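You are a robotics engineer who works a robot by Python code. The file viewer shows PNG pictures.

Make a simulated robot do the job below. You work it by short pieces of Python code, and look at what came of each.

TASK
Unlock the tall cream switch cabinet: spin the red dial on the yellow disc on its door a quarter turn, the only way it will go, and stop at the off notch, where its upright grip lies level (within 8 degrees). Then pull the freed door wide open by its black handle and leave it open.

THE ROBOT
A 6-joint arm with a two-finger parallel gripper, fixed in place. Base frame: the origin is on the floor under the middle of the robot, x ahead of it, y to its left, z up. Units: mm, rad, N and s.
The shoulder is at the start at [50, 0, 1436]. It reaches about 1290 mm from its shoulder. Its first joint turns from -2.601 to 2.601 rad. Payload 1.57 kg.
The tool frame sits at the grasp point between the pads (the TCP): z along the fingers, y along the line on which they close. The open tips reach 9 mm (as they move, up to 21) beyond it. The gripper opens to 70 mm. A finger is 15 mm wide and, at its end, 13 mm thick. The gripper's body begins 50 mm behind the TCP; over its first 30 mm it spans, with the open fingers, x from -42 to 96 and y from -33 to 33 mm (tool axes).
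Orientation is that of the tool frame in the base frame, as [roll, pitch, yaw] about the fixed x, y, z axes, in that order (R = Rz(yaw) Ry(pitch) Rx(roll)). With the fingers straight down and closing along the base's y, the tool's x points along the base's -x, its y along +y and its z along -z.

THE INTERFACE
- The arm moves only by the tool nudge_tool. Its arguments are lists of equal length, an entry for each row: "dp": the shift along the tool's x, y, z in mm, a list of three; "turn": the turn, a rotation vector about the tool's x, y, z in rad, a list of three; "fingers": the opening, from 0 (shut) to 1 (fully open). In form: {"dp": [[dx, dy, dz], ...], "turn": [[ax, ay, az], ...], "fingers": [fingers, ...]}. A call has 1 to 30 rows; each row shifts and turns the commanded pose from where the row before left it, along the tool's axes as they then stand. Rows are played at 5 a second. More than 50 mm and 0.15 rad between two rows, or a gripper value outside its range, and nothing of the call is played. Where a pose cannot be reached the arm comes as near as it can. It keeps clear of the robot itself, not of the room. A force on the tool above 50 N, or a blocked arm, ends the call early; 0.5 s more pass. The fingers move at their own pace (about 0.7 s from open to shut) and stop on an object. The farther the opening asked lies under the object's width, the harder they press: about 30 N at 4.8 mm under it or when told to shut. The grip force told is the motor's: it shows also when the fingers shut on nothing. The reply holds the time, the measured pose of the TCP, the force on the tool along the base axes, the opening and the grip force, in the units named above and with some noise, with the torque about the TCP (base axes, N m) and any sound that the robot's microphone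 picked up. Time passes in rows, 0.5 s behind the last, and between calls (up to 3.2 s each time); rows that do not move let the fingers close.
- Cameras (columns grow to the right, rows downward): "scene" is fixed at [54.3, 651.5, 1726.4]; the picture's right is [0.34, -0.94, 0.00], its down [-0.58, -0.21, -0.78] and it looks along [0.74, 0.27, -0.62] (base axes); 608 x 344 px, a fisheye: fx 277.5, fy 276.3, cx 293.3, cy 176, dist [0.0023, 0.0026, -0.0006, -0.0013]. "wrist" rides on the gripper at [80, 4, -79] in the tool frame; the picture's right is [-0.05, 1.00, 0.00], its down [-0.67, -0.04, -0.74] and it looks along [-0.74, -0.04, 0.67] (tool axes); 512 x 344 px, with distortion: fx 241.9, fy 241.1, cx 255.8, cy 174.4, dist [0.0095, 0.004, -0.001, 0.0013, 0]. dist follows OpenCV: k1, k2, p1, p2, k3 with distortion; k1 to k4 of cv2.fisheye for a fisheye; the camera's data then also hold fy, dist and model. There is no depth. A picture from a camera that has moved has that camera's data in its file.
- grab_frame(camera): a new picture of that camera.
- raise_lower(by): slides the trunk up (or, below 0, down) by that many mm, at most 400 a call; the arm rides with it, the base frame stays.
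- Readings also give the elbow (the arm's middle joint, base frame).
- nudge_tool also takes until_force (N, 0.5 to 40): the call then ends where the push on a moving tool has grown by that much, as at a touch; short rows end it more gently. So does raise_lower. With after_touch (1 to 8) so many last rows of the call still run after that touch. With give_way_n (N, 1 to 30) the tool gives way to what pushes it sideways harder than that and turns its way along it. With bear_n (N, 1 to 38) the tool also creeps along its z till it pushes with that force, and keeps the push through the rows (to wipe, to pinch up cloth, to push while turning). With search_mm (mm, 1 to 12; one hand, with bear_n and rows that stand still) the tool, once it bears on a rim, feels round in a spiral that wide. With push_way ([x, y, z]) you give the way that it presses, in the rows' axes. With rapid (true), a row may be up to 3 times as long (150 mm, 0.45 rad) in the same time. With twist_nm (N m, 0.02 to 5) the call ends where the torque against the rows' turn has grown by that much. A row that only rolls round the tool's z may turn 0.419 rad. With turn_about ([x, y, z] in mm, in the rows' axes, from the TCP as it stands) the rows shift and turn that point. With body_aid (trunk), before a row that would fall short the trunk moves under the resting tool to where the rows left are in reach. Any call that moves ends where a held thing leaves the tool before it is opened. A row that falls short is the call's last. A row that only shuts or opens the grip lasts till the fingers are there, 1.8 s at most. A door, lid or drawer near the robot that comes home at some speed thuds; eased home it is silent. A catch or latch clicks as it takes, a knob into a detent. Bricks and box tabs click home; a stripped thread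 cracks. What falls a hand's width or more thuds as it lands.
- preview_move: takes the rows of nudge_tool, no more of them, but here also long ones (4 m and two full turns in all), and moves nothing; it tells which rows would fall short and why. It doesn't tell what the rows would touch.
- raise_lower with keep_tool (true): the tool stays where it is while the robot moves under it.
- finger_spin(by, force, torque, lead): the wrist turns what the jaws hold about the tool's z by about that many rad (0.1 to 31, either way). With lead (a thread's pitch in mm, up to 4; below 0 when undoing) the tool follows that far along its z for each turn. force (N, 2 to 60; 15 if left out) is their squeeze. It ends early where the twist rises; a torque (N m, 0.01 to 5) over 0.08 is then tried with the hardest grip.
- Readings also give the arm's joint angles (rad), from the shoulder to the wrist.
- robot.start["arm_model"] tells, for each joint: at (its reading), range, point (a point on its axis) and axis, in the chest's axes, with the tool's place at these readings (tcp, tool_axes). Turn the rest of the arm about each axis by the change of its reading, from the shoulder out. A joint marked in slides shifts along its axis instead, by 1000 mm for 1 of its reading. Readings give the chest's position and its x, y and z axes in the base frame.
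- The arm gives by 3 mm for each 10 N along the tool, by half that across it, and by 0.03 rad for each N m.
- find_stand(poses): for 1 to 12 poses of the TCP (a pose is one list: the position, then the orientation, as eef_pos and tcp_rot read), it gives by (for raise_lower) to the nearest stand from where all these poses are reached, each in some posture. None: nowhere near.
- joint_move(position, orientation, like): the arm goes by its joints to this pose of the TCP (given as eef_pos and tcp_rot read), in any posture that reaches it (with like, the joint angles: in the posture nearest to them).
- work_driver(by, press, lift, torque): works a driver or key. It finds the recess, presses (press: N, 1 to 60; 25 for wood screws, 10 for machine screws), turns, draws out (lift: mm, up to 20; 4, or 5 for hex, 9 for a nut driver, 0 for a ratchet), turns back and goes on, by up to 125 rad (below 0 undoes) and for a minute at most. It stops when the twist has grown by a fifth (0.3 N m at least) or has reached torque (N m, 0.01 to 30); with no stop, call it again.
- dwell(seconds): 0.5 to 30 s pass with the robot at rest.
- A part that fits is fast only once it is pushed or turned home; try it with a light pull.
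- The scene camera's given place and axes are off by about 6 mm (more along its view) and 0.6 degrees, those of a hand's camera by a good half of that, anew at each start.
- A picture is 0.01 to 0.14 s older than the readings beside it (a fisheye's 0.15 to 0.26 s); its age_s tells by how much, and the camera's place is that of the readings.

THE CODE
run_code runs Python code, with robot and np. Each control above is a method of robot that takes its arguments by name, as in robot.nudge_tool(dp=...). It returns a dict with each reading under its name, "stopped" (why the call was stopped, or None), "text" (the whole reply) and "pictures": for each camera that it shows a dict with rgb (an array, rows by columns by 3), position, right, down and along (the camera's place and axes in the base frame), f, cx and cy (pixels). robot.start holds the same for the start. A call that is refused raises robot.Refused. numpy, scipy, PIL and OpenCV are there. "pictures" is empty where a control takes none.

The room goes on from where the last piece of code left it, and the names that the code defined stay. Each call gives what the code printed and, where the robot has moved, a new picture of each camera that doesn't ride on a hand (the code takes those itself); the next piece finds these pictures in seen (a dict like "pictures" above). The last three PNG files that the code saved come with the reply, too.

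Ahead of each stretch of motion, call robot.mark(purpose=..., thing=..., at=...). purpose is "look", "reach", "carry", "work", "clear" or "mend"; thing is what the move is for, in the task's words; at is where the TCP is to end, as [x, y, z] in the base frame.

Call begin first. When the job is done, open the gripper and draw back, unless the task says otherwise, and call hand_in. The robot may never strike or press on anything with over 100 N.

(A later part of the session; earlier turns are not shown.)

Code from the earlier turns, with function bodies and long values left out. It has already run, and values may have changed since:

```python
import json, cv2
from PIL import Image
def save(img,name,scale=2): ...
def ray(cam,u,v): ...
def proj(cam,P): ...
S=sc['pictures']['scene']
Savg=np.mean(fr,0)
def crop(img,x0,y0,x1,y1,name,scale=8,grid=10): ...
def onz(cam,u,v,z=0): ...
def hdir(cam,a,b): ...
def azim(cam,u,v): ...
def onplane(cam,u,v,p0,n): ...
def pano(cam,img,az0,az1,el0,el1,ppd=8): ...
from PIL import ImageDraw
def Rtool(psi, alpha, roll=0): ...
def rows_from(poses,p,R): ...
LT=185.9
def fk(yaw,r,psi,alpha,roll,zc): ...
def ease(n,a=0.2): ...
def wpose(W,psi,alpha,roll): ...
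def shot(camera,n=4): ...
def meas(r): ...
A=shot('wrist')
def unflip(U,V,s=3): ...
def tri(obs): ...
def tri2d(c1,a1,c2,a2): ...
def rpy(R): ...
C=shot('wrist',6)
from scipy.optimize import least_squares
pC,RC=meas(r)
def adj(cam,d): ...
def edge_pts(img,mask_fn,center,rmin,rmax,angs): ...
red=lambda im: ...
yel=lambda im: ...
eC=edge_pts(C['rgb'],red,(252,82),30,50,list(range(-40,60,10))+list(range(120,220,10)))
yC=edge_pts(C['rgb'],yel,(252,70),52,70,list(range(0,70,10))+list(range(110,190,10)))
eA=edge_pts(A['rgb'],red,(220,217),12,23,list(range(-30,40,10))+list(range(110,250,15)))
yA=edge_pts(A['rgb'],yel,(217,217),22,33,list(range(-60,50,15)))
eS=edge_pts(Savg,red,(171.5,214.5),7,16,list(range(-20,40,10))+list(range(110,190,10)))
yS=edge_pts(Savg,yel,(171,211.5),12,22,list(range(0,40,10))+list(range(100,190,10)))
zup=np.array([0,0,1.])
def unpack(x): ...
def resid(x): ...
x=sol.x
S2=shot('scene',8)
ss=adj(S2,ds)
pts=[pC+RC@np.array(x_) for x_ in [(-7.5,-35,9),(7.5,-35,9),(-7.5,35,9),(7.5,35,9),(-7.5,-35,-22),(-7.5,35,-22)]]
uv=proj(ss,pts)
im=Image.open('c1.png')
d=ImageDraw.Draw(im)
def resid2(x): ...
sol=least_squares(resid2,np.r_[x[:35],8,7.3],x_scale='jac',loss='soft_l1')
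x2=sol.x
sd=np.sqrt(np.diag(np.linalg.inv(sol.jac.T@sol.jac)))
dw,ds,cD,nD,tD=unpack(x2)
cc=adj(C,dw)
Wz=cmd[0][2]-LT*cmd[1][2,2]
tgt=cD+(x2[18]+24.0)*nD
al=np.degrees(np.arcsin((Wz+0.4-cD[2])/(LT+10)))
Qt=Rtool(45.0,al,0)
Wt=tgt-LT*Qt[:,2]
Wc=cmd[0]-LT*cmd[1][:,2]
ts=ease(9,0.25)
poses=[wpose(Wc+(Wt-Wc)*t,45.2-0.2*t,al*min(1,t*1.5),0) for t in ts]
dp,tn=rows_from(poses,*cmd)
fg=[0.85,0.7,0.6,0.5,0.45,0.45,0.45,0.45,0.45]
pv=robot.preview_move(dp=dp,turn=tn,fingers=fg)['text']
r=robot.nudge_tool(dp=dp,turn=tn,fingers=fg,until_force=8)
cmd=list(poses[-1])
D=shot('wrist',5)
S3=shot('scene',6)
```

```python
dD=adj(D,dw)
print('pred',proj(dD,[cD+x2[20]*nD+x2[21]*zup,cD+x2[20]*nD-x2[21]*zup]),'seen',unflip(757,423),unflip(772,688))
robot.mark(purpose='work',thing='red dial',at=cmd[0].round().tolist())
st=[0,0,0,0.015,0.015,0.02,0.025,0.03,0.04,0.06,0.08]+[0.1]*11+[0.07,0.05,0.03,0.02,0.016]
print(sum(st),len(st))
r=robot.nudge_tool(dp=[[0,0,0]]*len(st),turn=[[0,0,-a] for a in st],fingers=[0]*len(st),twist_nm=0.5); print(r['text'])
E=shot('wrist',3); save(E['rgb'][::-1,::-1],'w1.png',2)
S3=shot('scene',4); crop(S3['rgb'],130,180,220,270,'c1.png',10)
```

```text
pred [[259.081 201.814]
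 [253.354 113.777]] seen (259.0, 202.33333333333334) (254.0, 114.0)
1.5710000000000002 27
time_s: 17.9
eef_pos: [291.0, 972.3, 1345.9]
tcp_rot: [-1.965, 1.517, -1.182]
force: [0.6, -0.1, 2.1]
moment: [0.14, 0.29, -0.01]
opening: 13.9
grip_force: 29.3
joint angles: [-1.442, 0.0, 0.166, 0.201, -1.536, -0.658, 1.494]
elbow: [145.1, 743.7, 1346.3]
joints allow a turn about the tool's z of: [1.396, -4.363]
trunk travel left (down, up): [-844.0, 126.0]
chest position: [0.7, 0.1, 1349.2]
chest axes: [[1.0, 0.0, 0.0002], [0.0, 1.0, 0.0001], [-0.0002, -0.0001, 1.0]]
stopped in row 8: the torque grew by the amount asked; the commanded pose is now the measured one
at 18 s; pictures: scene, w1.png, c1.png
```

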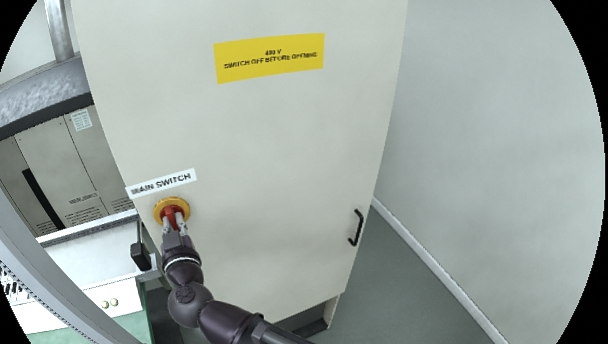

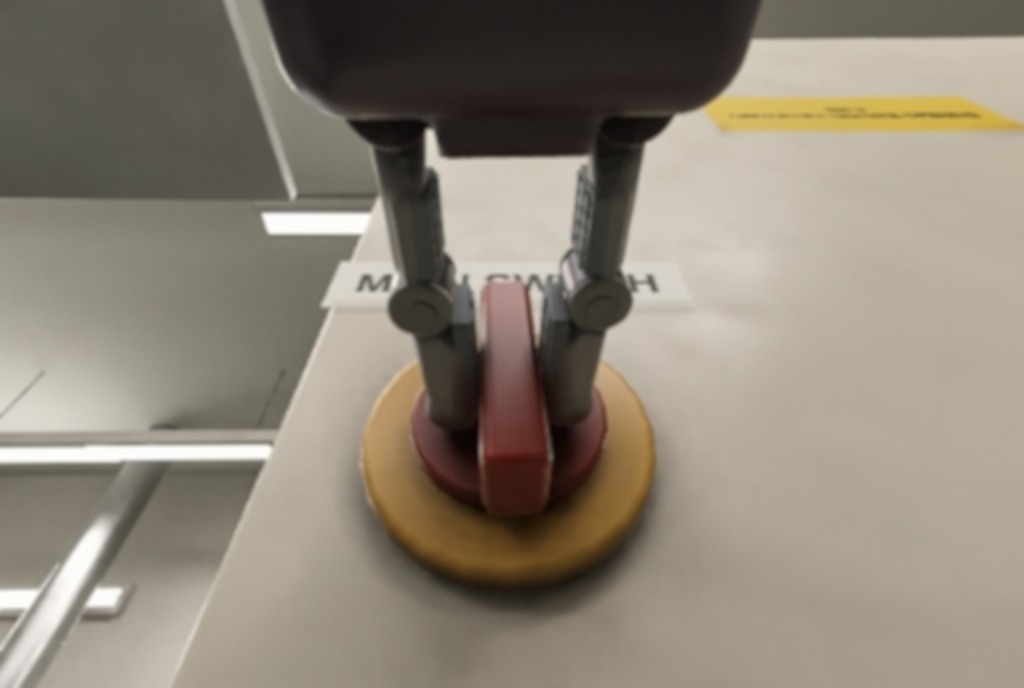

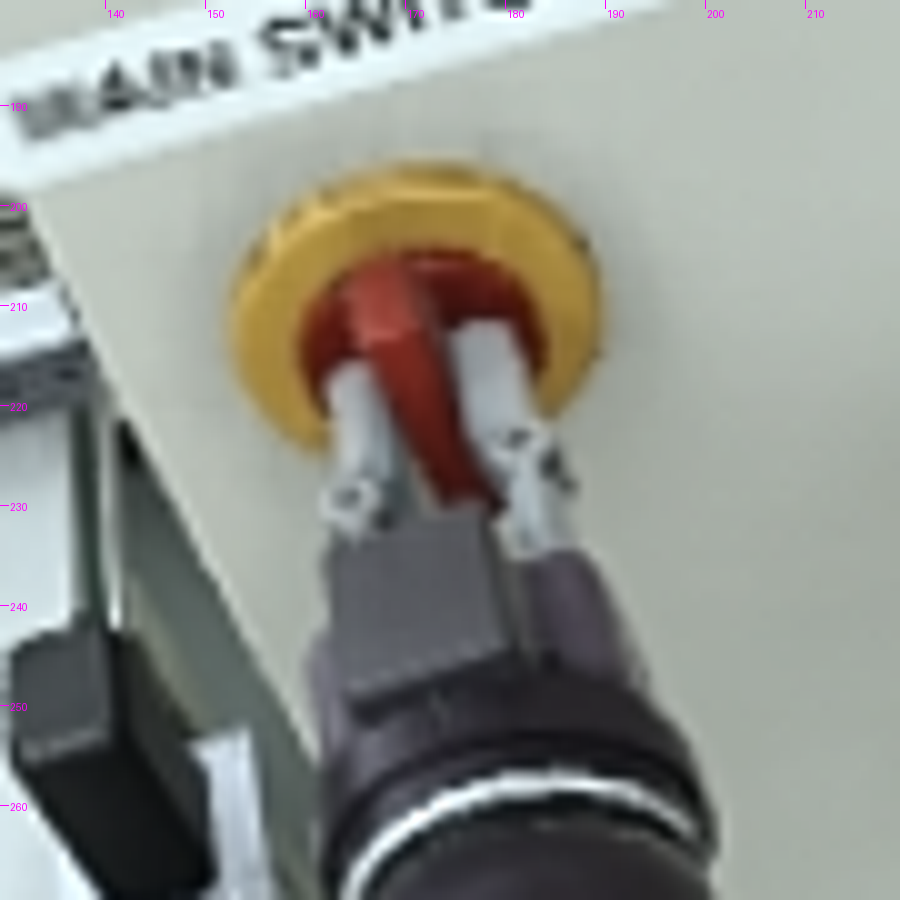

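```python
E=shot('wrist',8)
def grip_angle(cam,top,bot):
    c=adj(cam,dw); a=onplane(c,*top,cD+x2[20]*nD,nD); b=onplane(c,*bot,cD+x2[20]*nD,nD); v=a-b
    return np.degrees(np.arctan2(v@tD,v[2])),((a+b)/2-cD)@tD,((a+b)/2-cD)[2]
crop(D['rgb'],215,75,300,215,'c1.png',8)
crop(E['rgb'],215,75,300,215,'c2.png',8)
# rectified view on the grip's front plane
def rect(cam,h,half=45,ppm=8,d=None):
    c=adj(cam,dw if cam['model']!='fisheye' else ds); g=np.arange(-half,half,1/ppm); X,Y=np.meshgrid(g,-g)
    P=cD+h*nD+X.reshape(-1,1)*tD+Y.reshape(-1,1)*zup
    uv=proj(c,P).reshape(X.shape+(2,)).astype(np.float32)
    return np.clip(cv2.remap(cam['rgb'].astype(np.float32),uv[...,0],uv[...,1],cv2.INTER_CUBIC),0,255).astype(np.uint8)
a,b=rect(D,x2[20]),rect(E,x2[20])
im=Image.fromarray(np.hstack([a,b])); d=ImageDraw.Draw(im)
for o in (0,720):
    for xx in (-7,0,7): d.line([o+360+xx*8,0,o+360+xx*8,720],fill=(0,255,255))
im.save('c3.png')
for img in (a,b):
    m=red(img.astype(float)); out=[]
    for row in (150,170,550,570):
        v=m[row-4:row+4].mean(0); th=(v[330:390].mean()+np.median(v[[270,450]]))/2
        out.append((row,np.argmax(np.gradient(v)[260:360])+260,np.argmin(np.gradient(v)[360:460])+360))
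    print(out)
```

```text
[(150, np.int64(306), np.int64(408)), (170, np.int64(307), np.int64(407)), (550, np.int64(309), np.int64(409)), (570, np.int64(309), np.int64(407))]
[(150, np.int64(301), np.int64(398)), (170, np.int64(293), np.int64(397)), (550, np.int64(298), np.int64(413)), (570, np.int64(317), np.int64(415))]
at 18 s; pictures: c1.png, c2.png, c3.png
```

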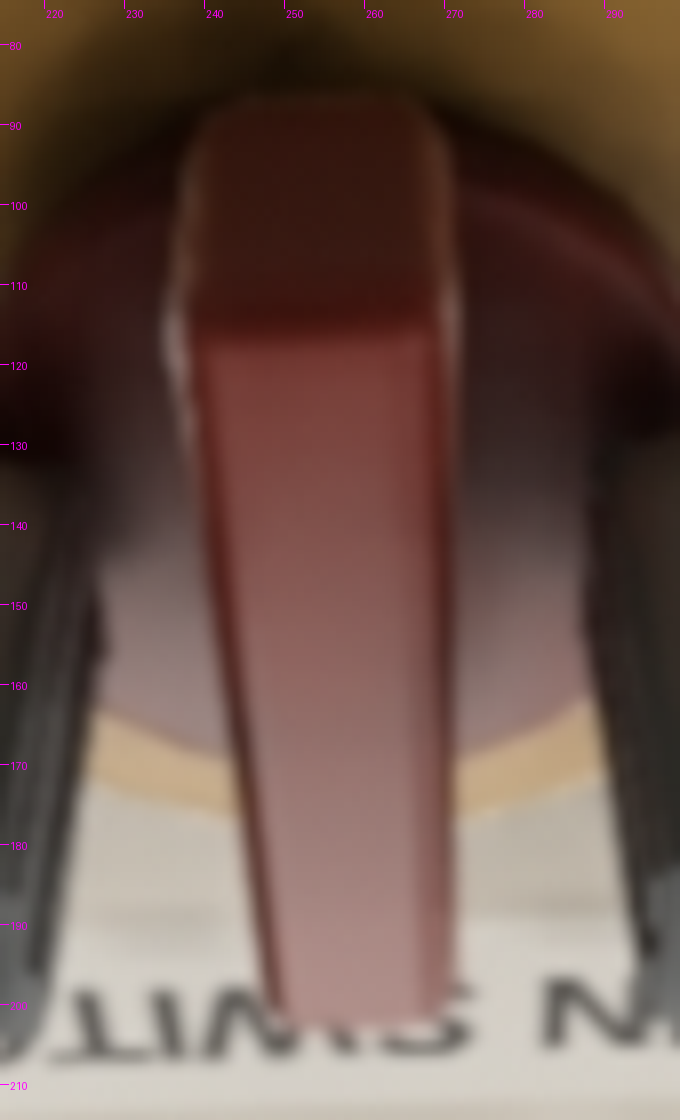

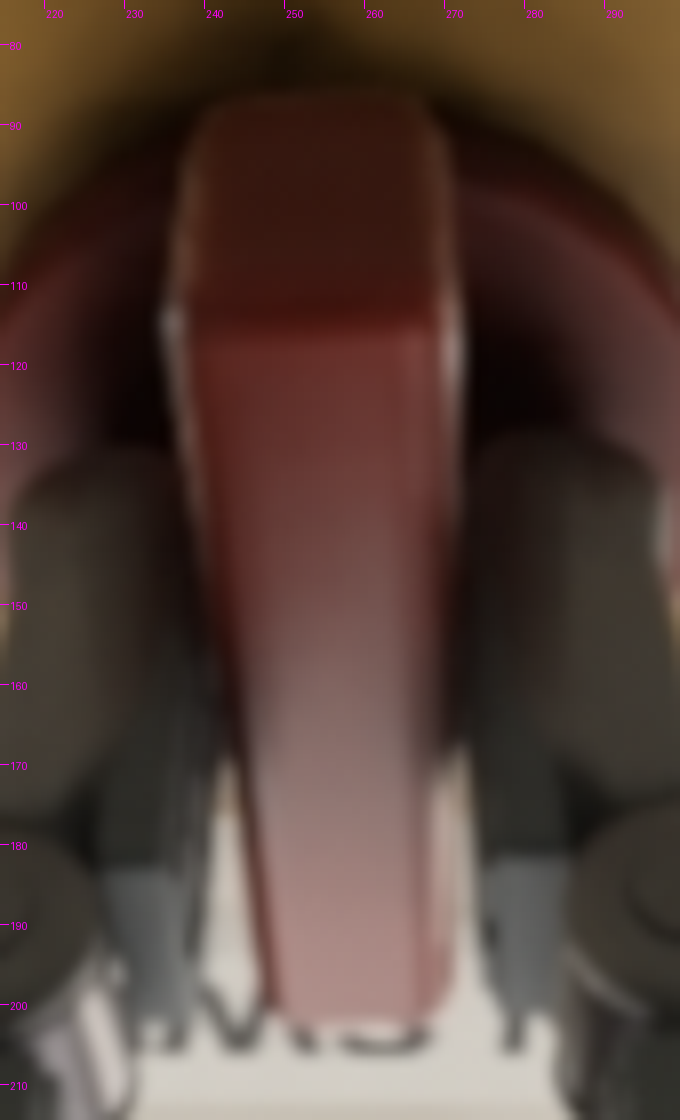

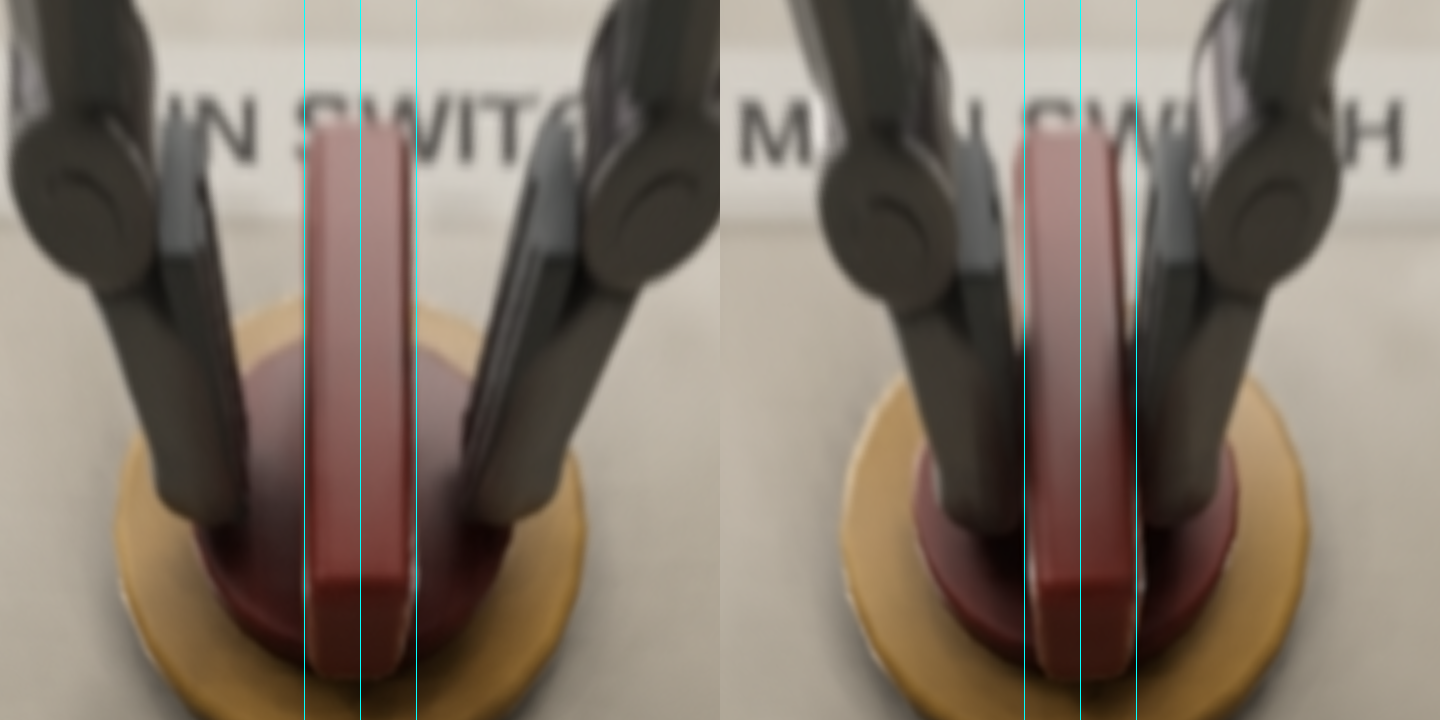

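```python
st=[0.025,0.025,0.02,0.02,0.02,0.025,0.03,0.04,0.06,0.08]+[0.1]*10+[0.06,0.04,0.03,0.02]
print(sum(st))
kw=dict(dp=[[0,0,0]]*len(st),turn=[[0,0,a] for a in st],fingers=[0]*len(st))
pv=robot.preview_move(**kw)['text']; print(pv); assert 'every row' in pv
robot.mark(purpose='work',thing='red dial',at=[291,972,1346])
r=robot.nudge_tool(twist_nm=0.75,**kw); print(r['text'])
F=shot('wrist',4); save(F['rgb'][::-1,::-1],'w1.png',2)
S3=shot('scene',4); crop(S3['rgb'],130,180,220,270,'c1.png',10)
Image.fromarray(rect(F,x2[20])).save('c3.png')
```

```text
1.495
every row is in reach
time_s: 20.1
eef_pos: [291.0, 972.2, 1345.8]
tcp_rot: [1.997, 1.521, 2.783]
force: [0.6, -0.7, 0.0]
moment: [-0.13, -0.22, 0.02]
opening: 14.8
grip_force: 29.9
joint angles: [-1.442, 0.0, 0.166, 0.201, -1.536, -0.656, 1.59]
elbow: [145.5, 741.1, 1349.2]
joints allow a turn about the tool's z of: [1.396, -4.538]
trunk travel left (down, up): [-844.0, 126.0]
chest position: [0.7, 0.3, 1349.2]
chest axes: [[1.0, 0.0, 0.0001], [0.0, 1.0, 0.0], [-0.0001, 0.0, 1.0]]
stopped in row 7: the torque grew by the amount asked; the commanded pose is now the measured one
at 20 s; pictures: scene, w1.png, c1.png, c3.png
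```

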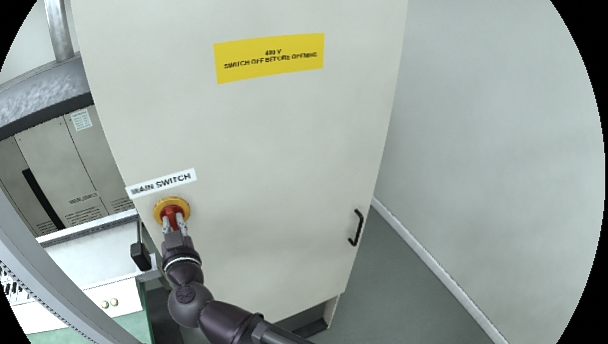

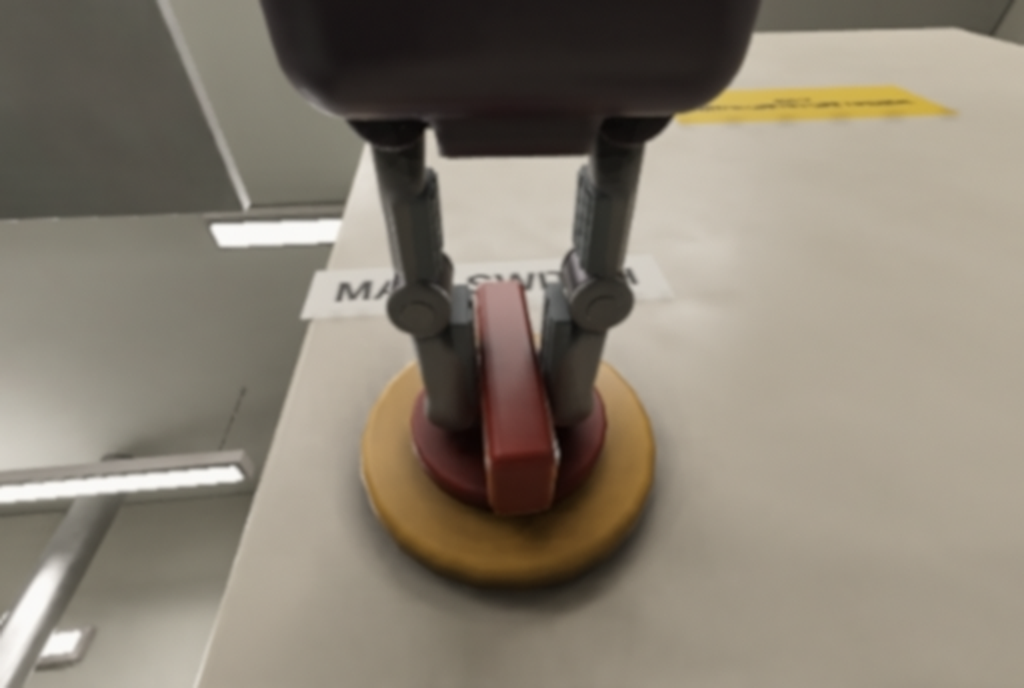

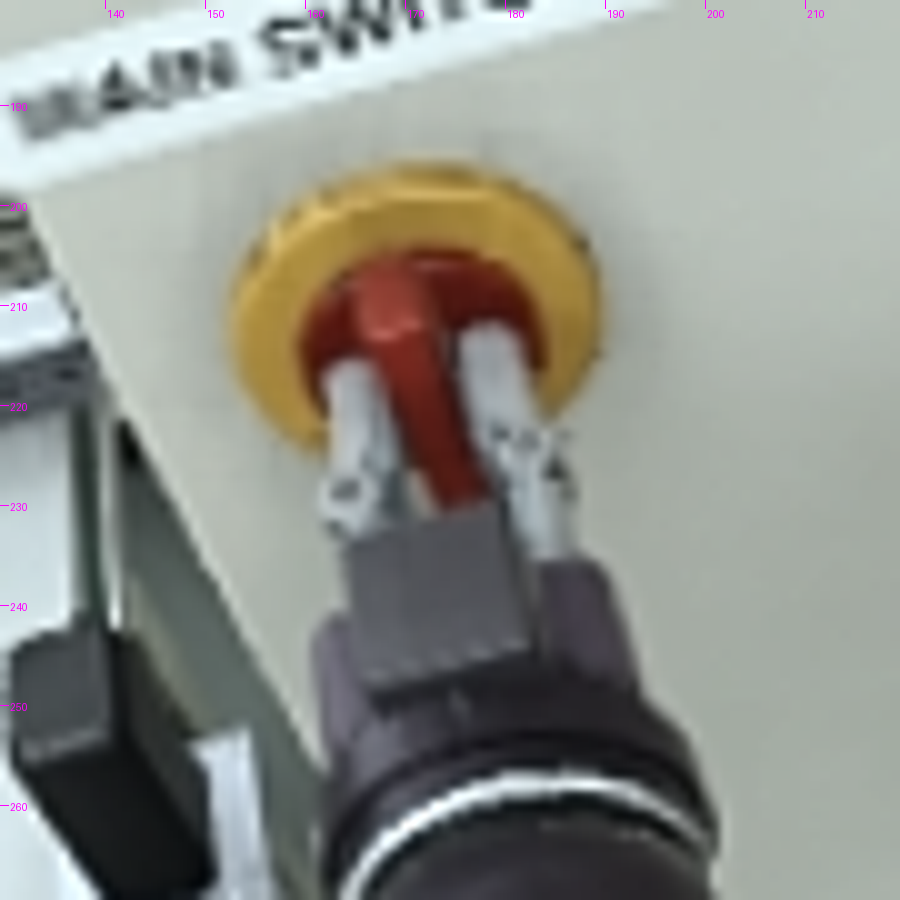

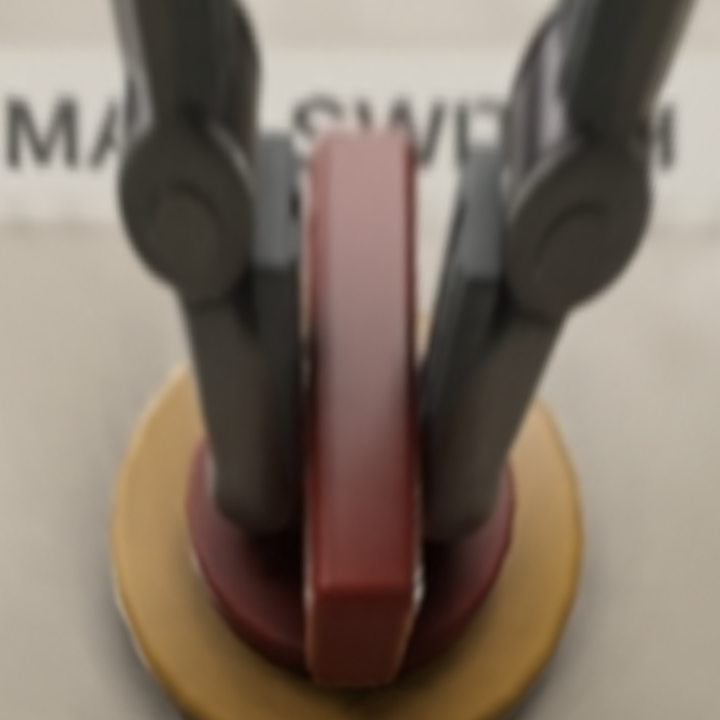

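```python
st=[0.04,0.04,0.04,0.05,0.06,0.08]+[0.1]*11+[0.08,0.06,0.04,0.026]
print(sum(st))
kw=dict(dp=[[0,0,0]]*len(st),turn=[[0,0,-a] for a in st],fingers=[0]*len(st))
pv=robot.preview_move(**kw)['text']; print(pv); assert 'every row' in pv
robot.mark(purpose='work',thing='red dial',at=[291,972,1346])
r=robot.nudge_tool(twist_nm=1.4,**kw); print(r['text'])
F=shot('wrist',4); save(F['rgb'][::-1,::-1],'w1.png',2)
S3=shot('scene',4); crop(S3['rgb'],130,180,220,270,'c1.png',10)
Image.fromarray(rect(F,x2[20])).save('c3.png')
```

```text
1.616
every row is in reach
time_s: 24.5
eef_pos: [291.2, 972.1, 1345.9]
tcp_rot: [-1.592, 0.008, -0.789]
force: [1.1, 0.1, 1.2]
moment: [0.18, -0.19, -0.05]
opening: 14.0
grip_force: 29.8
joint angles: [-1.442, 0.0, 0.168, 0.201, -1.538, -0.66, -0.017]
elbow: [145.6, 742.5, 1351.2]
joints allow a turn about the tool's z of: [2.967, -2.967]
trunk travel left (down, up): [-844.0, 126.0]
chest position: [0.8, 0.3, 1349.2]
chest axes: [[1.0, 0.0, 0.0001], [0.0, 1.0, -0.0001], [-0.0001, 0.0001, 1.0]]
heard: click
at 24 s; pictures: scene, w1.png, c1.png, c3.png
```

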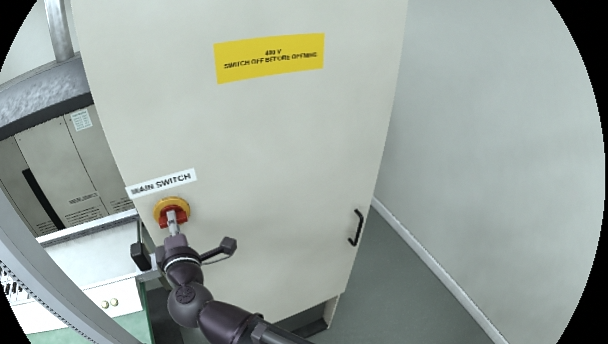

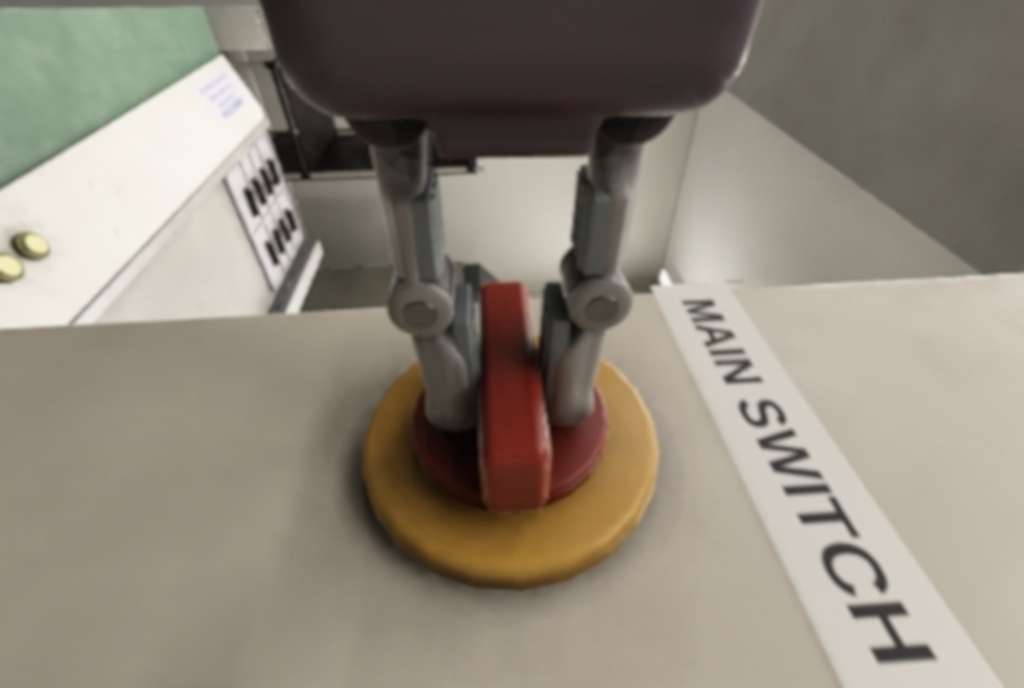

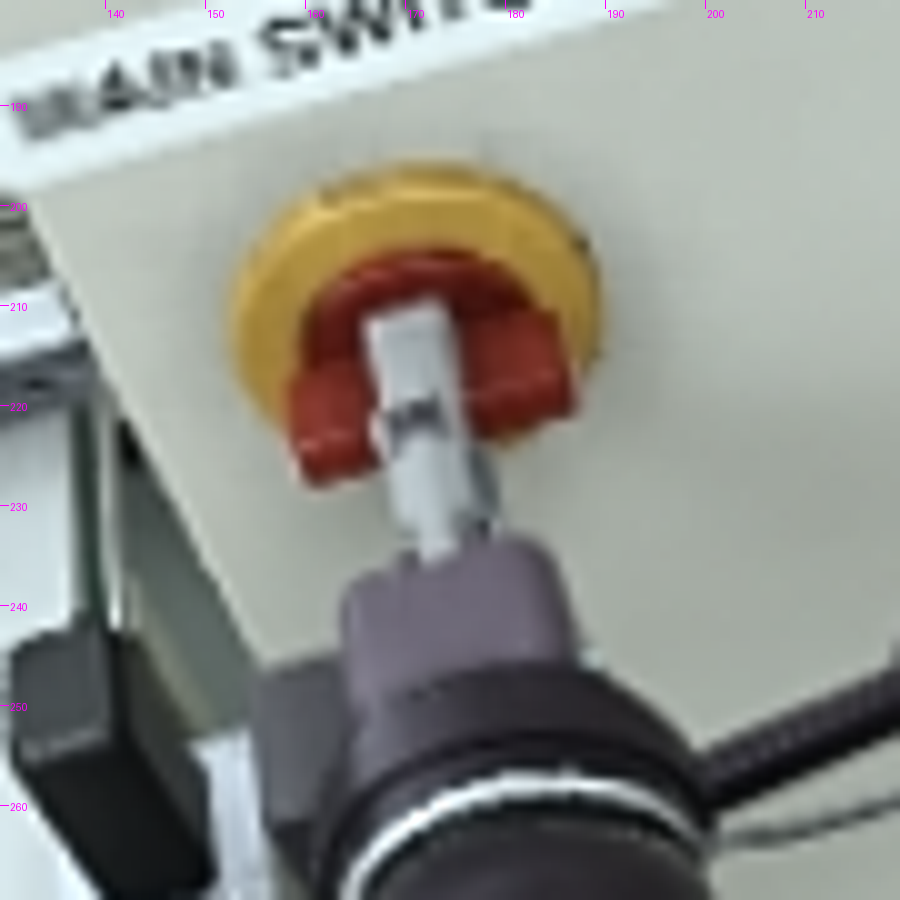

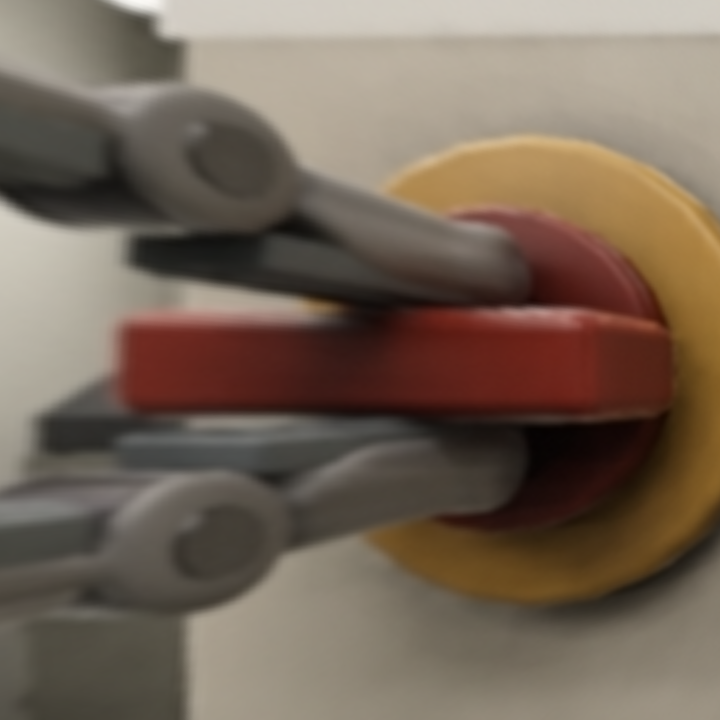

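```python
rdial=r
ss=adj(S,ds)
crop(Savg,335,198,378,255,'c1.png',18,5)
def dc(P): P=np.array(P)-cD; return np.array([P@tD,P@nD,P[2]+cD[2]]).round(1)
f1=onplane(ss,355.3,209.8,cD,nD); f2=onplane(ss,348.6,238.4,cD,nD); print(f1,f2,dc(f1),dc(f2))
tb=(dc(f1)[0]+dc(f2)[0])/2
for uv in [(361.5,218),(359,229),(354.3,243.8)]:
    P=onplane(ss,*uv,cD+tb*tD,tD); print(P,dc(P))
print('hinge edge',cD+x2[33]*tD,'free edge',cD+x2[34]*tD, 'top',dc(onplane(adj(C,dw),*unflip(1453,130),cD,nD)),'bottom',dc(onplane(ss,344.3,291,cD,nD)))
print('foot',onz(ss,328.5,328),dc(onz(ss,328.5,328)))
# overhead panel of the neighbouring machine
print('overhead corner',tri([(adj(C,dw),unflip(310,35)),(adj(D,dw),unflip(290,0))]))
for U,V,a in [(422,600,(138,0)),]:
    pass
aa=adj(A,dw)
for U,V,uv in [(422,600,(36,238)),(325,600,(20,247)),(280,600,(0,241)),(238,600,(0,262))]:
    print(tri2d(ss,azim(ss,*uv),aa,azim(aa,*unflip(U,V))))
```

```text
[ 649.29   659.996 1147.792] [ 649.12   660.166 1011.639] [ 474.4    0.  1147.8] [ 474.2    0.  1011.6]
[ 625.334  636.397 1144.46 ] [ 474.3   33.6 1144.5]
[ 624.254  635.325 1096.672] [ 474.3   35.1 1096.7]
[ 626.365  637.421 1019.284] [ 474.3   32.2 1019.3]
hinge edge [ 268.731 1043.366 1346.239] free edge [ 688.546  620.449 1346.239] top [ 531.     0.  1835.1] bottom [530.8   0.  585.3]
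foot [714.533 636.411   0.   ] [537.1 -29.7   0. ]
overhead corner (array([-306.75 , 1914.651, 3566.475]), [np.float64(12.2), np.float64(12.2)])
[  82.837 1116.243]
[  49.156 1071.805]
[  29.79  1071.025]
[   4.877 1086.959]
at 24 s; pictures: c1.png
```

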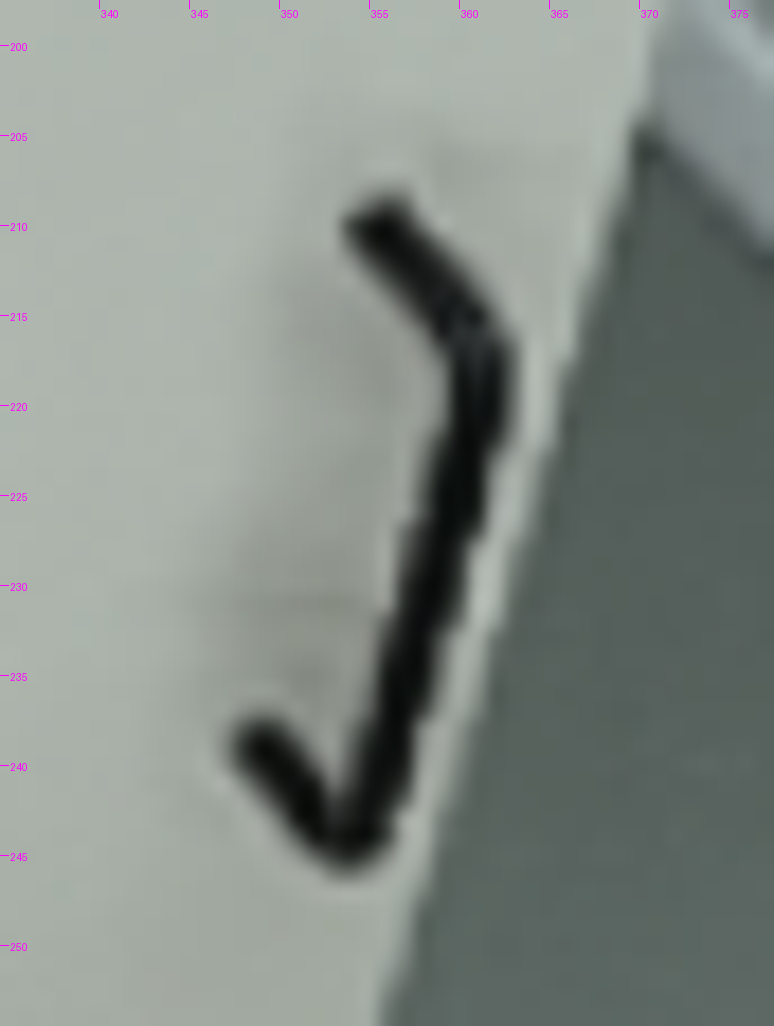

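```python
H0=(cD+x2[33]*tD-5*nD)[:2]; B0=(cD+474.3*tD+34*nD)[:2]
def rot2(v,a): a=np.radians(a); return np.array([v[0]*np.cos(a)-v[1]*np.sin(a),v[0]*np.sin(a)+v[1]*np.cos(a)])
def geom(th,psi,alpha,H=H0,B=B0,zb=1.0):
    Bt=H+rot2(B-H,-th); W=Bt-(LT+zb)*np.cos(np.radians(alpha))*rot2([1,0],psi)
    v=W-[50,0]; rr=np.linalg.norm(v); yaw=np.degrees(np.arctan2(v[1],v[0]))
    beta=np.degrees(np.arccos(np.cos(np.radians(alpha))*np.cos(np.radians(psi-yaw))))
    cl=1e9
    for nn in (0,-30):
        Ee=H+rot2((cD+531*tD+nn*nD)[:2]-H,-th)-[50,0]; s_=np.clip(Ee@v/rr,0,rr); cl=min(cl,np.linalg.norm(Ee-s_*v/rr))
    return Bt,W,rr,yaw,beta,cl
for alpha in (0,25,35):
    print('alpha',alpha)
    for th in range(0,111,10):
        ok=[ph for ph in np.arange(-30,91,1.) if (lambda g:g[2]>498 and g[4]<109 and g[5]>85)(geom(th,45-th+ph,alpha))]
        print(th,(min(ok),max(ok)) if ok else None, geom(th,45-th+(min(ok) if ok else 0),alpha)[1].round())
```

```text
alpha 0
0 (np.float64(-30.0), np.float64(90.0)) [445. 588.]
10 (np.float64(-30.0), np.float64(90.0)) [362. 565.]
20 (np.float64(-30.0), np.float64(90.0)) [277. 557.]
30 (np.float64(-30.0), np.float64(90.0)) [192. 563.]
40 (np.float64(-29.0), np.float64(-3.0)) [108. 581.]
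50 (np.float64(-9.0), np.float64(10.0)) [  3. 558.]
60 (np.float64(11.0), np.float64(32.0)) [-93. 549.]
70 (np.float64(29.0), np.float64(62.0)) [-179.  562.]
80 (np.float64(43.0), np.float64(90.0)) [-256.  602.]
90 (np.float64(56.0), np.float64(90.0)) [-322.  658.]
100 (np.float64(67.0), np.float64(90.0)) [-376.  732.]
110 (np.float64(76.0), np.float64(90.0)) [-418.  820.]
alpha 25
0 (np.float64(-30.0), np.float64(90.0)) [461. 592.]
10 (np.float64(-30.0), np.float64(90.0)) [380. 566.]
20 (np.float64(-30.0), np.float64(90.0)) [295. 555.]
30 (np.float64(-30.0), np.float64(90.0)) [209. 559.]
40 (np.float64(-30.0), np.float64(-2.0)) [125. 577.]
50 (np.float64(-13.0), np.float64(10.0)) [ 23. 565.]
60 (np.float64(7.0), np.float64(32.0)) [-75. 560.]
70 (np.float64(25.0), np.float64(64.0)) [-162.  575.]
80 (np.float64(40.0), np.float64(90.0)) [-240.  613.]
90 (np.float64(52.0), np.float64(90.0)) [-307.  673.]
100 (np.float64(63.0), np.float64(90.0)) [-361.  747.]
110 (np.float64(73.0), np.float64(90.0)) [-402.  832.]
alpha 35
0 (np.float64(-30.0), np.float64(90.0)) [477. 597.]
10 (np.float64(-30.0), np.float64(90.0)) [396. 568.]
20 (np.float64(-30.0), np.float64(90.0)) [311. 554.]
30 (np.float64(-30.0), np.float64(90.0)) [225. 554.]
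40 (np.float64(-30.0), np.float64(-1.0)) [140. 570.]
50 (np.float64(-17.0), np.float64(10.0)) [ 42. 570.]
60 (np.float64(3.0), np.float64(33.0)) [-57. 568.]
70 (np.float64(20.0), np.float64(66.0)) [-146.  588.]
80 (np.float64(36.0), np.float64(90.0)) [-224.  625.]
90 (np.float64(49.0), np.float64(90.0)) [-291.  683.]
100 (np.float64(60.0), np.float64(90.0)) [-346.  757.]
110 (np.float64(74.0), np.float64(90.0)) [-386.  832.]
at 24 s; pictures: none, as the robot has not moved
```

```python
p,R=meas(rdial)
poses=[(p,R)]+[(p+nD*48*t,R) for t in [0.1,0.3,0.55,0.8,1.0]]
dp,tn=rows_from(poses,p,R); fg=[0.45,0.6,0.6,0.6,0.6,0.6]
pv=robot.preview_move(dp=dp,turn=tn,fingers=fg)['text']; print(pv); assert 'every row' in pv
robot.mark(purpose='clear',thing='red dial',at=poses[-1][0].round().tolist())
r=robot.nudge_tool(dp=dp,turn=tn,fingers=fg); print(r['text'])
F2=shot('wrist',4); Image.fromarray(rect(F2,x2[20])).save('c3.png')
assert r['stopped'] is None and np.linalg.norm(np.array(r['eef_pos'])-poses[-1][0])<5
zc=r['chest position'][2]+0.5
q,Q=wpose([112,622,zc],125,0,-90)
robot.mark(purpose='look',thing="free room for the door's swing",at=q.round().tolist())
r=robot.joint_move(position=q.tolist(),orientation=rpy(Q).tolist(),like=[-1.47,0,0.06,0.085,-1.57,0.71,0.0]); print(r['text'])
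Lk=shot('wrist',3); save(np.rot90(Lk['rgb'],-1),'w1.png',2)
print({a:b for a,b in Lk.items() if a!='rgb'})
```

```text
every row is in reach
time_s: 26.5
eef_pos: [257.8, 938.3, 1345.6]
tcp_rot: [-1.594, 0.006, -0.789]
force: [-0.2, -1.0, -0.2]
moment: [0.01, -0.01, -0.01]
opening: 41.7
grip_force: 0.0
joint angles: [-1.478, 0.0, 0.148, 0.182, -1.536, -0.696, -0.019]
elbow: [115.7, 710.0, 1349.0]
joints allow a turn about the tool's z of: [2.967, -2.967]
trunk travel left (down, up): [-844.0, 126.0]
chest position: [0.7, 0.4, 1349.2]
chest axes: [[1.0, 0.0, 0.0001], [0.0, 1.0, -0.0002], [-0.0001, 0.0002, 1.0]]
time_s: 29.6
eef_pos: [5.6, 774.5, 1348.6]
tcp_rot: [-1.568, 0.001, 0.607]
force: [-0.2, 0.2, 0.4]
moment: [0.0, -0.01, 0.01]
opening: 41.7
grip_force: 0.0
joint angles: [-1.473, 0.0, 0.058, 0.087, -1.569, 0.705, 0.0]
elbow: [101.8, 524.2, 1348.5]
trunk travel left (down, up): [-844.0, 126.0]
chest position: [0.5, 0.3, 1349.2]
chest axes: [[1.0, 0.0, 0.0003], [0.0, 1.0, 0.0], [-0.0003, 0.0, 1.0]]
{'position': array([ 114.8,  755.8, 1346.5]), 'right': array([-0.044, -0.031, -0.999]), 'down': array([-0.122, -0.992,  0.036]), 'along': array([-0.991,  0.124,  0.04 ]), 'f': 241.9, 'cx': 255.8, 'cy': 174.4, 'fy': 241.1, 'dist': array([ 0.009,  0.004, -0.001,  0.001,  0.   ]), 'model': 'radial', 'age_s': 0.106}
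at 30 s; pictures: scene, c3.png, w1.png
```

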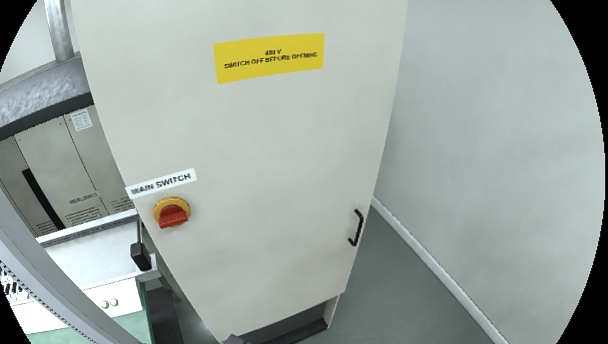

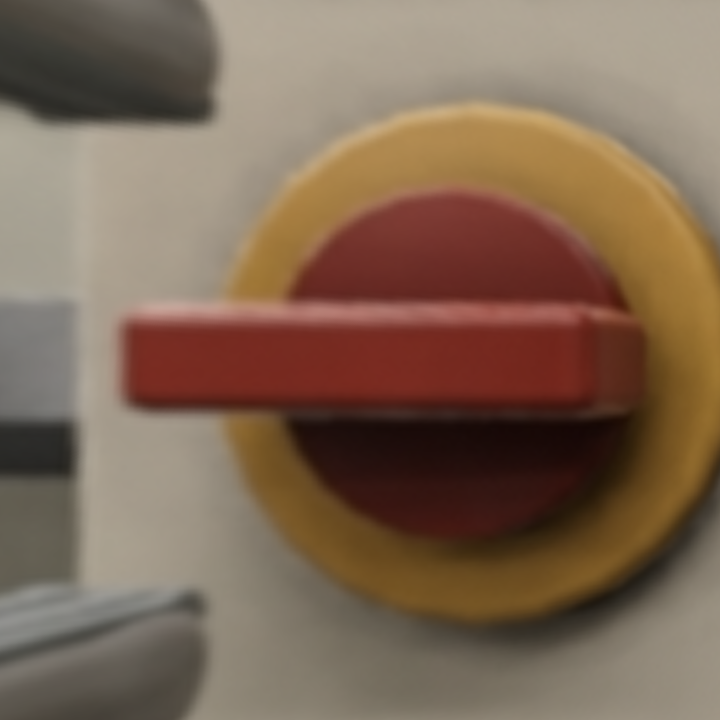

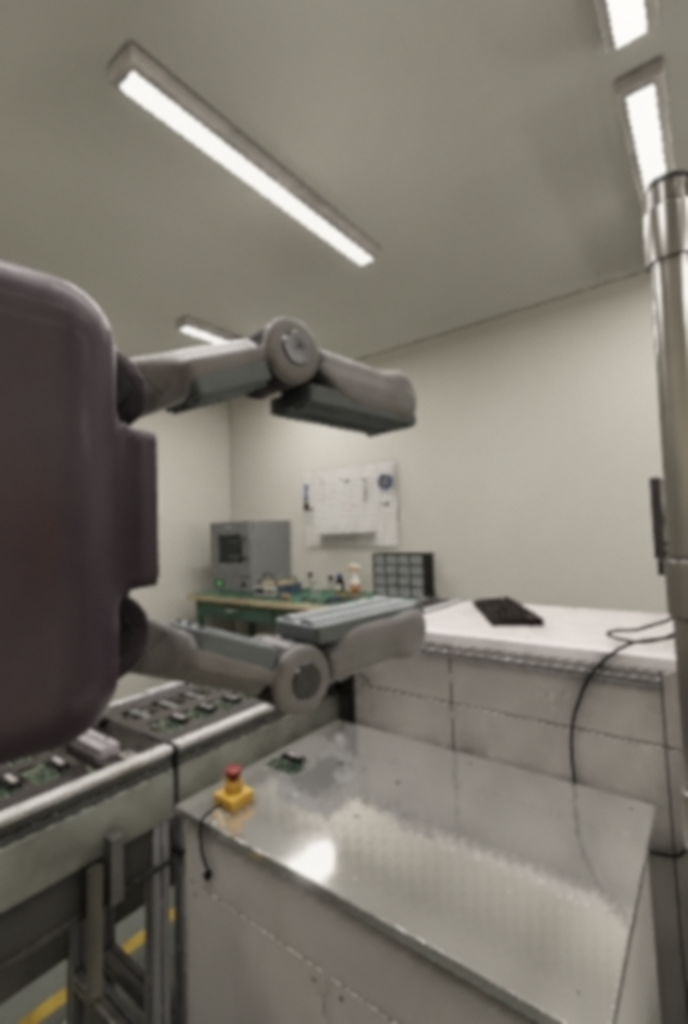

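```python
Lk=shot('wrist',8); lk=adj(Lk,dw)
def unrot(U,V,s=2): # rot90(-1): out[i,j]=raw[343-j,i]
    j=(U+.5)/s-.5; i=(V+.5)/s-.5; return (i,343-j)
im=np.rot90(Lk['rgb'],-1); im=255*(im/255)**0.7
crop(im,0,270,344,512,'c1.png',4,20)
for z in (600,750,900,1000):
    print('z',z)
    for nm,UV in dict(nearL=(180,808),nearEdge=(400,935),nearBot=(540,1015),farL=(335,722),farR=(655,805),rightBot=(612,1015),estop=(234,800),estopL=(215,795),estopR=(254,795),convA=(0,822),convB=(270,710),whiteL=(425,640),whiteR=(670,660)).items():
        P=onz(lk,*unrot(*UV),z); print('  ',nm,P.round()[:2],'from hinge',np.linalg.norm(P[:2]-H0).round(),'open angle',((-45-np.degrees(np.arctan2(*(P[:2]-H0)[::-1])))%360).round())
print('pole az',azim(lk,*unrot(668,400)))
```

```text
z 600
   nearL [-1307.   468.] from hinge 1682.0 open angle 115.0
   nearEdge [-802.  963.] from hinge 1077.0 open angle 131.0
   nearBot [-629. 1138.] from hinge 906.0 open angle 141.0
   farL [-1814.   961.] from hinge 2088.0 open angle 133.0
   farR [-1098.  1731.] from hinge 1532.0 open angle 162.0
   rightBot [-615. 1246.] from hinge 909.0 open angle 148.0
   estop [-1319.   614.] from hinge 1649.0 open angle 120.0
   estopL [-1357.   557.] from hinge 1701.0 open angle 118.0
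   estopR [-1335.   669.] from hinge 1651.0 open angle 122.0
   convA [-1336.    -6.] from hinge 1922.0 open angle 102.0
   convB [-1999.   704.] from hinge 2297.0 open angle 126.0
   whiteL [-3078.  1721.] from hinge 3417.0 open angle 146.0
   whiteR [-2303.  2840.] from hinge 3137.0 open angle 170.0
z 750
   nearL [-1022.   526.] from hinge 1395.0 open angle 113.0
   nearEdge [-618.  922.] from hinge 899.0 open angle 127.0
   nearBot [-480. 1062.] from hinge 752.0 open angle 136.0
   farL [-1427.   920.] from hinge 1704.0 open angle 131.0
   farR [-855. 1536.] from hinge 1229.0 open angle 158.0
   rightBot [-468. 1148.] from hinge 747.0 open angle 143.0
   estop [-1032.   643.] from hinge 1365.0 open angle 118.0
   estopL [-1061.   597.] from hinge 1408.0 open angle 116.0
   estopR [-1044.   687.] from hinge 1365.0 open angle 120.0
   convA [-1045.   147.] from hinge 1595.0 open angle 101.0
   convB [-1575.   715.] from hinge 1877.0 open angle 125.0
   whiteL [-2437.  1528.] from hinge 2752.0 open angle 145.0
   whiteR [-1818.  2422.] from hinge 2502.0 open angle 168.0
z 900
   nearL [-737.  585.] from hinge 1110.0 open angle 110.0
   nearEdge [-434.  881.] from hinge 726.0 open angle 122.0
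   nearBot [-331.  986.] from hinge 606.0 open angle 129.0
   farL [-1040.   880.] from hinge 1323.0 open angle 128.0
   farR [-612. 1341.] from hinge 931.0 open angle 153.0
   rightBot [-322. 1050.] from hinge 594.0 open angle 135.0
   estop [-744.  672.] from hinge 1083.0 open angle 115.0
   estopL [-766.  637.] from hinge 1116.0 open angle 113.0
   estopR [-753.  705.] from hinge 1081.0 open angle 117.0
   convA [-754.  301.] from hinge 1269.0 open angle 99.0
   convB [-1151.   726.] from hinge 1459.0 open angle 122.0
   whiteL [-1797.  1335.] from hinge 2089.0 open angle 143.0
   whiteR [-1333.  2005.] from hinge 1869.0 open angle 166.0
z 1000
   nearL [-546.  623.] from hinge 922.0 open angle 108.0
   nearEdge [-311.  853.] from hinge 615.0 open angle 117.0
   nearBot [-231.  935.] from hinge 516.0 open angle 122.0
   farL [-782.  853.] from hinge 1072.0 open angle 125.0
   farR [-449. 1211.] from hinge 740.0 open angle 148.0
   rightBot [-224.  985.] from hinge 500.0 open angle 128.0
   estop [-552.  691.] from hinge 898.0 open angle 112.0
   estopL [-569.  664.] from hinge 925.0 open angle 111.0
   estopR [-559.  717.] from hinge 895.0 open angle 113.0
   convA [-560.  403.] from hinge 1052.0 open angle 97.0
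   convB [-868.  733.] from hinge 1183.0 open angle 120.0
   whiteL [-1370.  1206.] from hinge 1650.0 open angle 141.0
   whiteR [-1010.  1727.] from hinge 1451.0 open angle 163.0
pole az 138.13810578631208
at 30 s; pictures: c1.png
```

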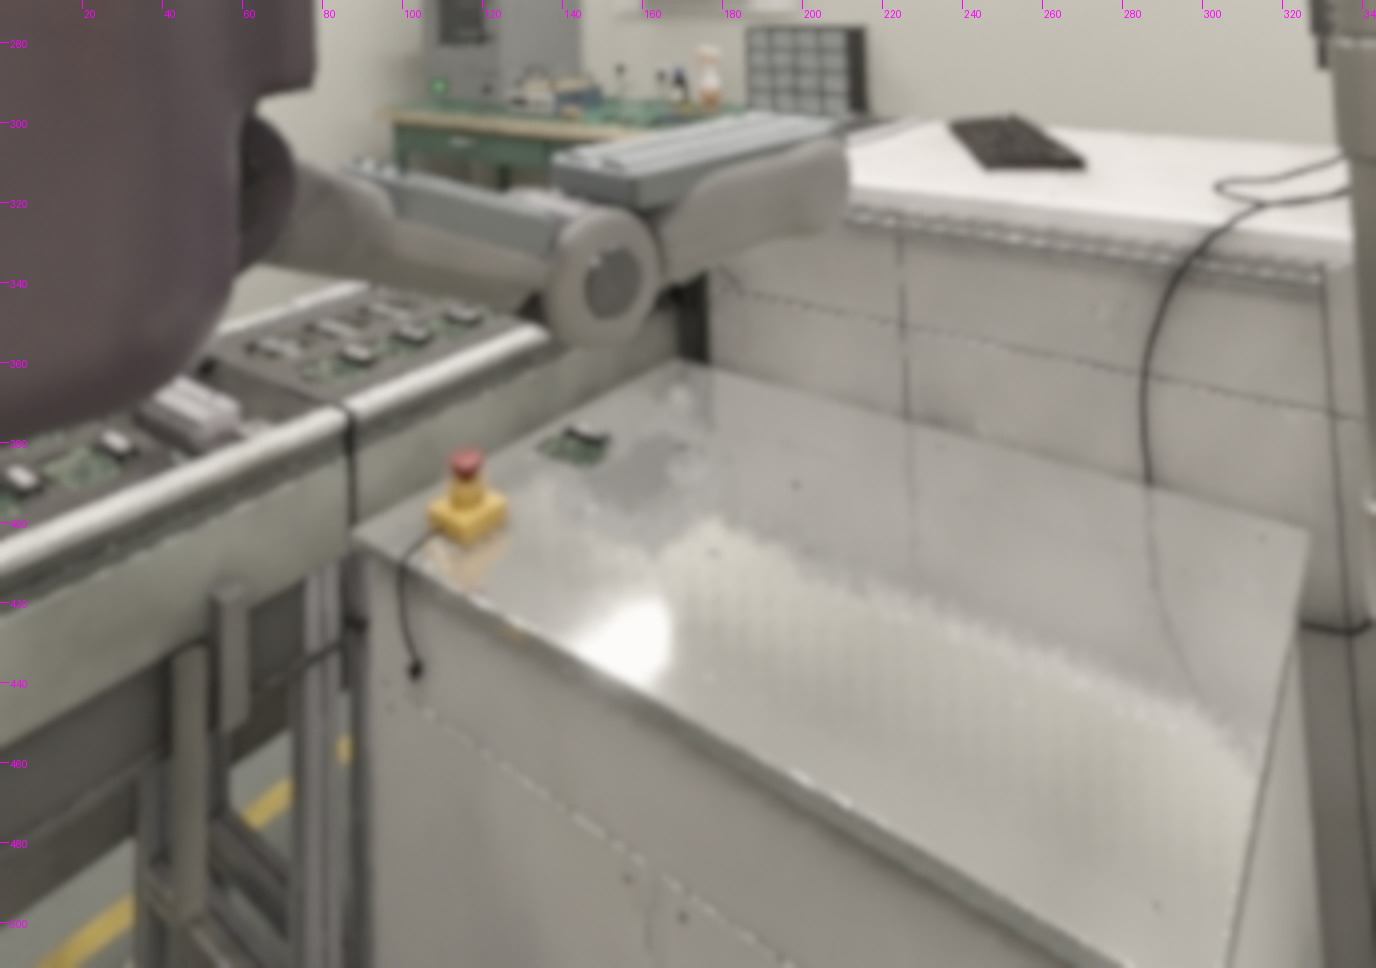

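```python
AL=30.; PSI0=37.
dirh=np.r_[rot2([1,0],PSI0),0]
Wp=np.r_[B0,zc]-dirh*((LT+1)*np.cos(np.radians(AL))+60)
q,Q=wpose(Wp,PSI0,AL,0)
dz=1090+LT*np.sin(np.radians(AL))-zc
robot.mark(purpose='reach',thing='black handle',at=(q+[0,0,dz]).round().tolist())
r=robot.joint_move(position=q.tolist(),orientation=rpy(Q).tolist(),like=[-0.9,0,0.065,0.095,-0.41,-0.58,0.47]); print(r['text'])
assert r['stopped'] is None and np.linalg.norm(np.array(r['eef_pos'])-q)<6
r=robot.raise_lower(by=float(round(dz))); print(r['text'])
cmd=[q+[0,0,round(dz)],Q]; print(cmd[0])
Hh=shot('wrist',6); save(Hh['rgb'][::-1,::-1],'w1.png',3)
print(proj(adj(Hh,dw),[np.r_[B0,z] for z in (1015,1090,1145)]))
```

```text
time_s: 32.8
eef_pos: [576.6, 598.0, 1255.0]
tcp_rot: [3.138, 1.049, -2.496]
force: [0.1, 0.1, -0.6]
moment: [0.0, 0.01, 0.0]
opening: 41.7
grip_force: 0.1
joint angles: [-0.899, 0.0, 0.068, 0.093, -0.405, -0.572, 0.475]
elbow: [385.2, 420.8, 1350.0]
trunk travel left (down, up): [-844.0, 126.0]
chest position: [0.8, 0.3, 1349.2]
chest axes: [[1.0, 0.0, 0.0001], [0.0, 1.0, -0.0001], [-0.0001, 0.0001, 1.0]]
time_s: 35.2
eef_pos: [574.8, 600.4, 1089.2]
tcp_rot: [3.141, 1.051, -2.492]
force: [0.0, -0.2, 0.2]
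moment: [0.0, 0.03, 0.0]
opening: 41.7
grip_force: 0.0
joint angles: [-0.901, 0.0, 0.068, 0.093, -0.408, -0.572, 0.476]
elbow: [387.1, 424.3, 1182.7]
trunk travel left (down, up): [-677.0, 293.0]
chest position: [-1.3, -0.2, 1183.0]
chest axes: [[1.0, 0.0, 0.0001], [0.0, 1.0, 0.0001], [-0.0001, -0.0001, 1.0]]
[ 576.459  599.504 1089.75 ]
[[256.765  21.109]
 [261.186 143.381]
 [263.795 213.053]]
at 35 s; pictures: scene, w1.png
```

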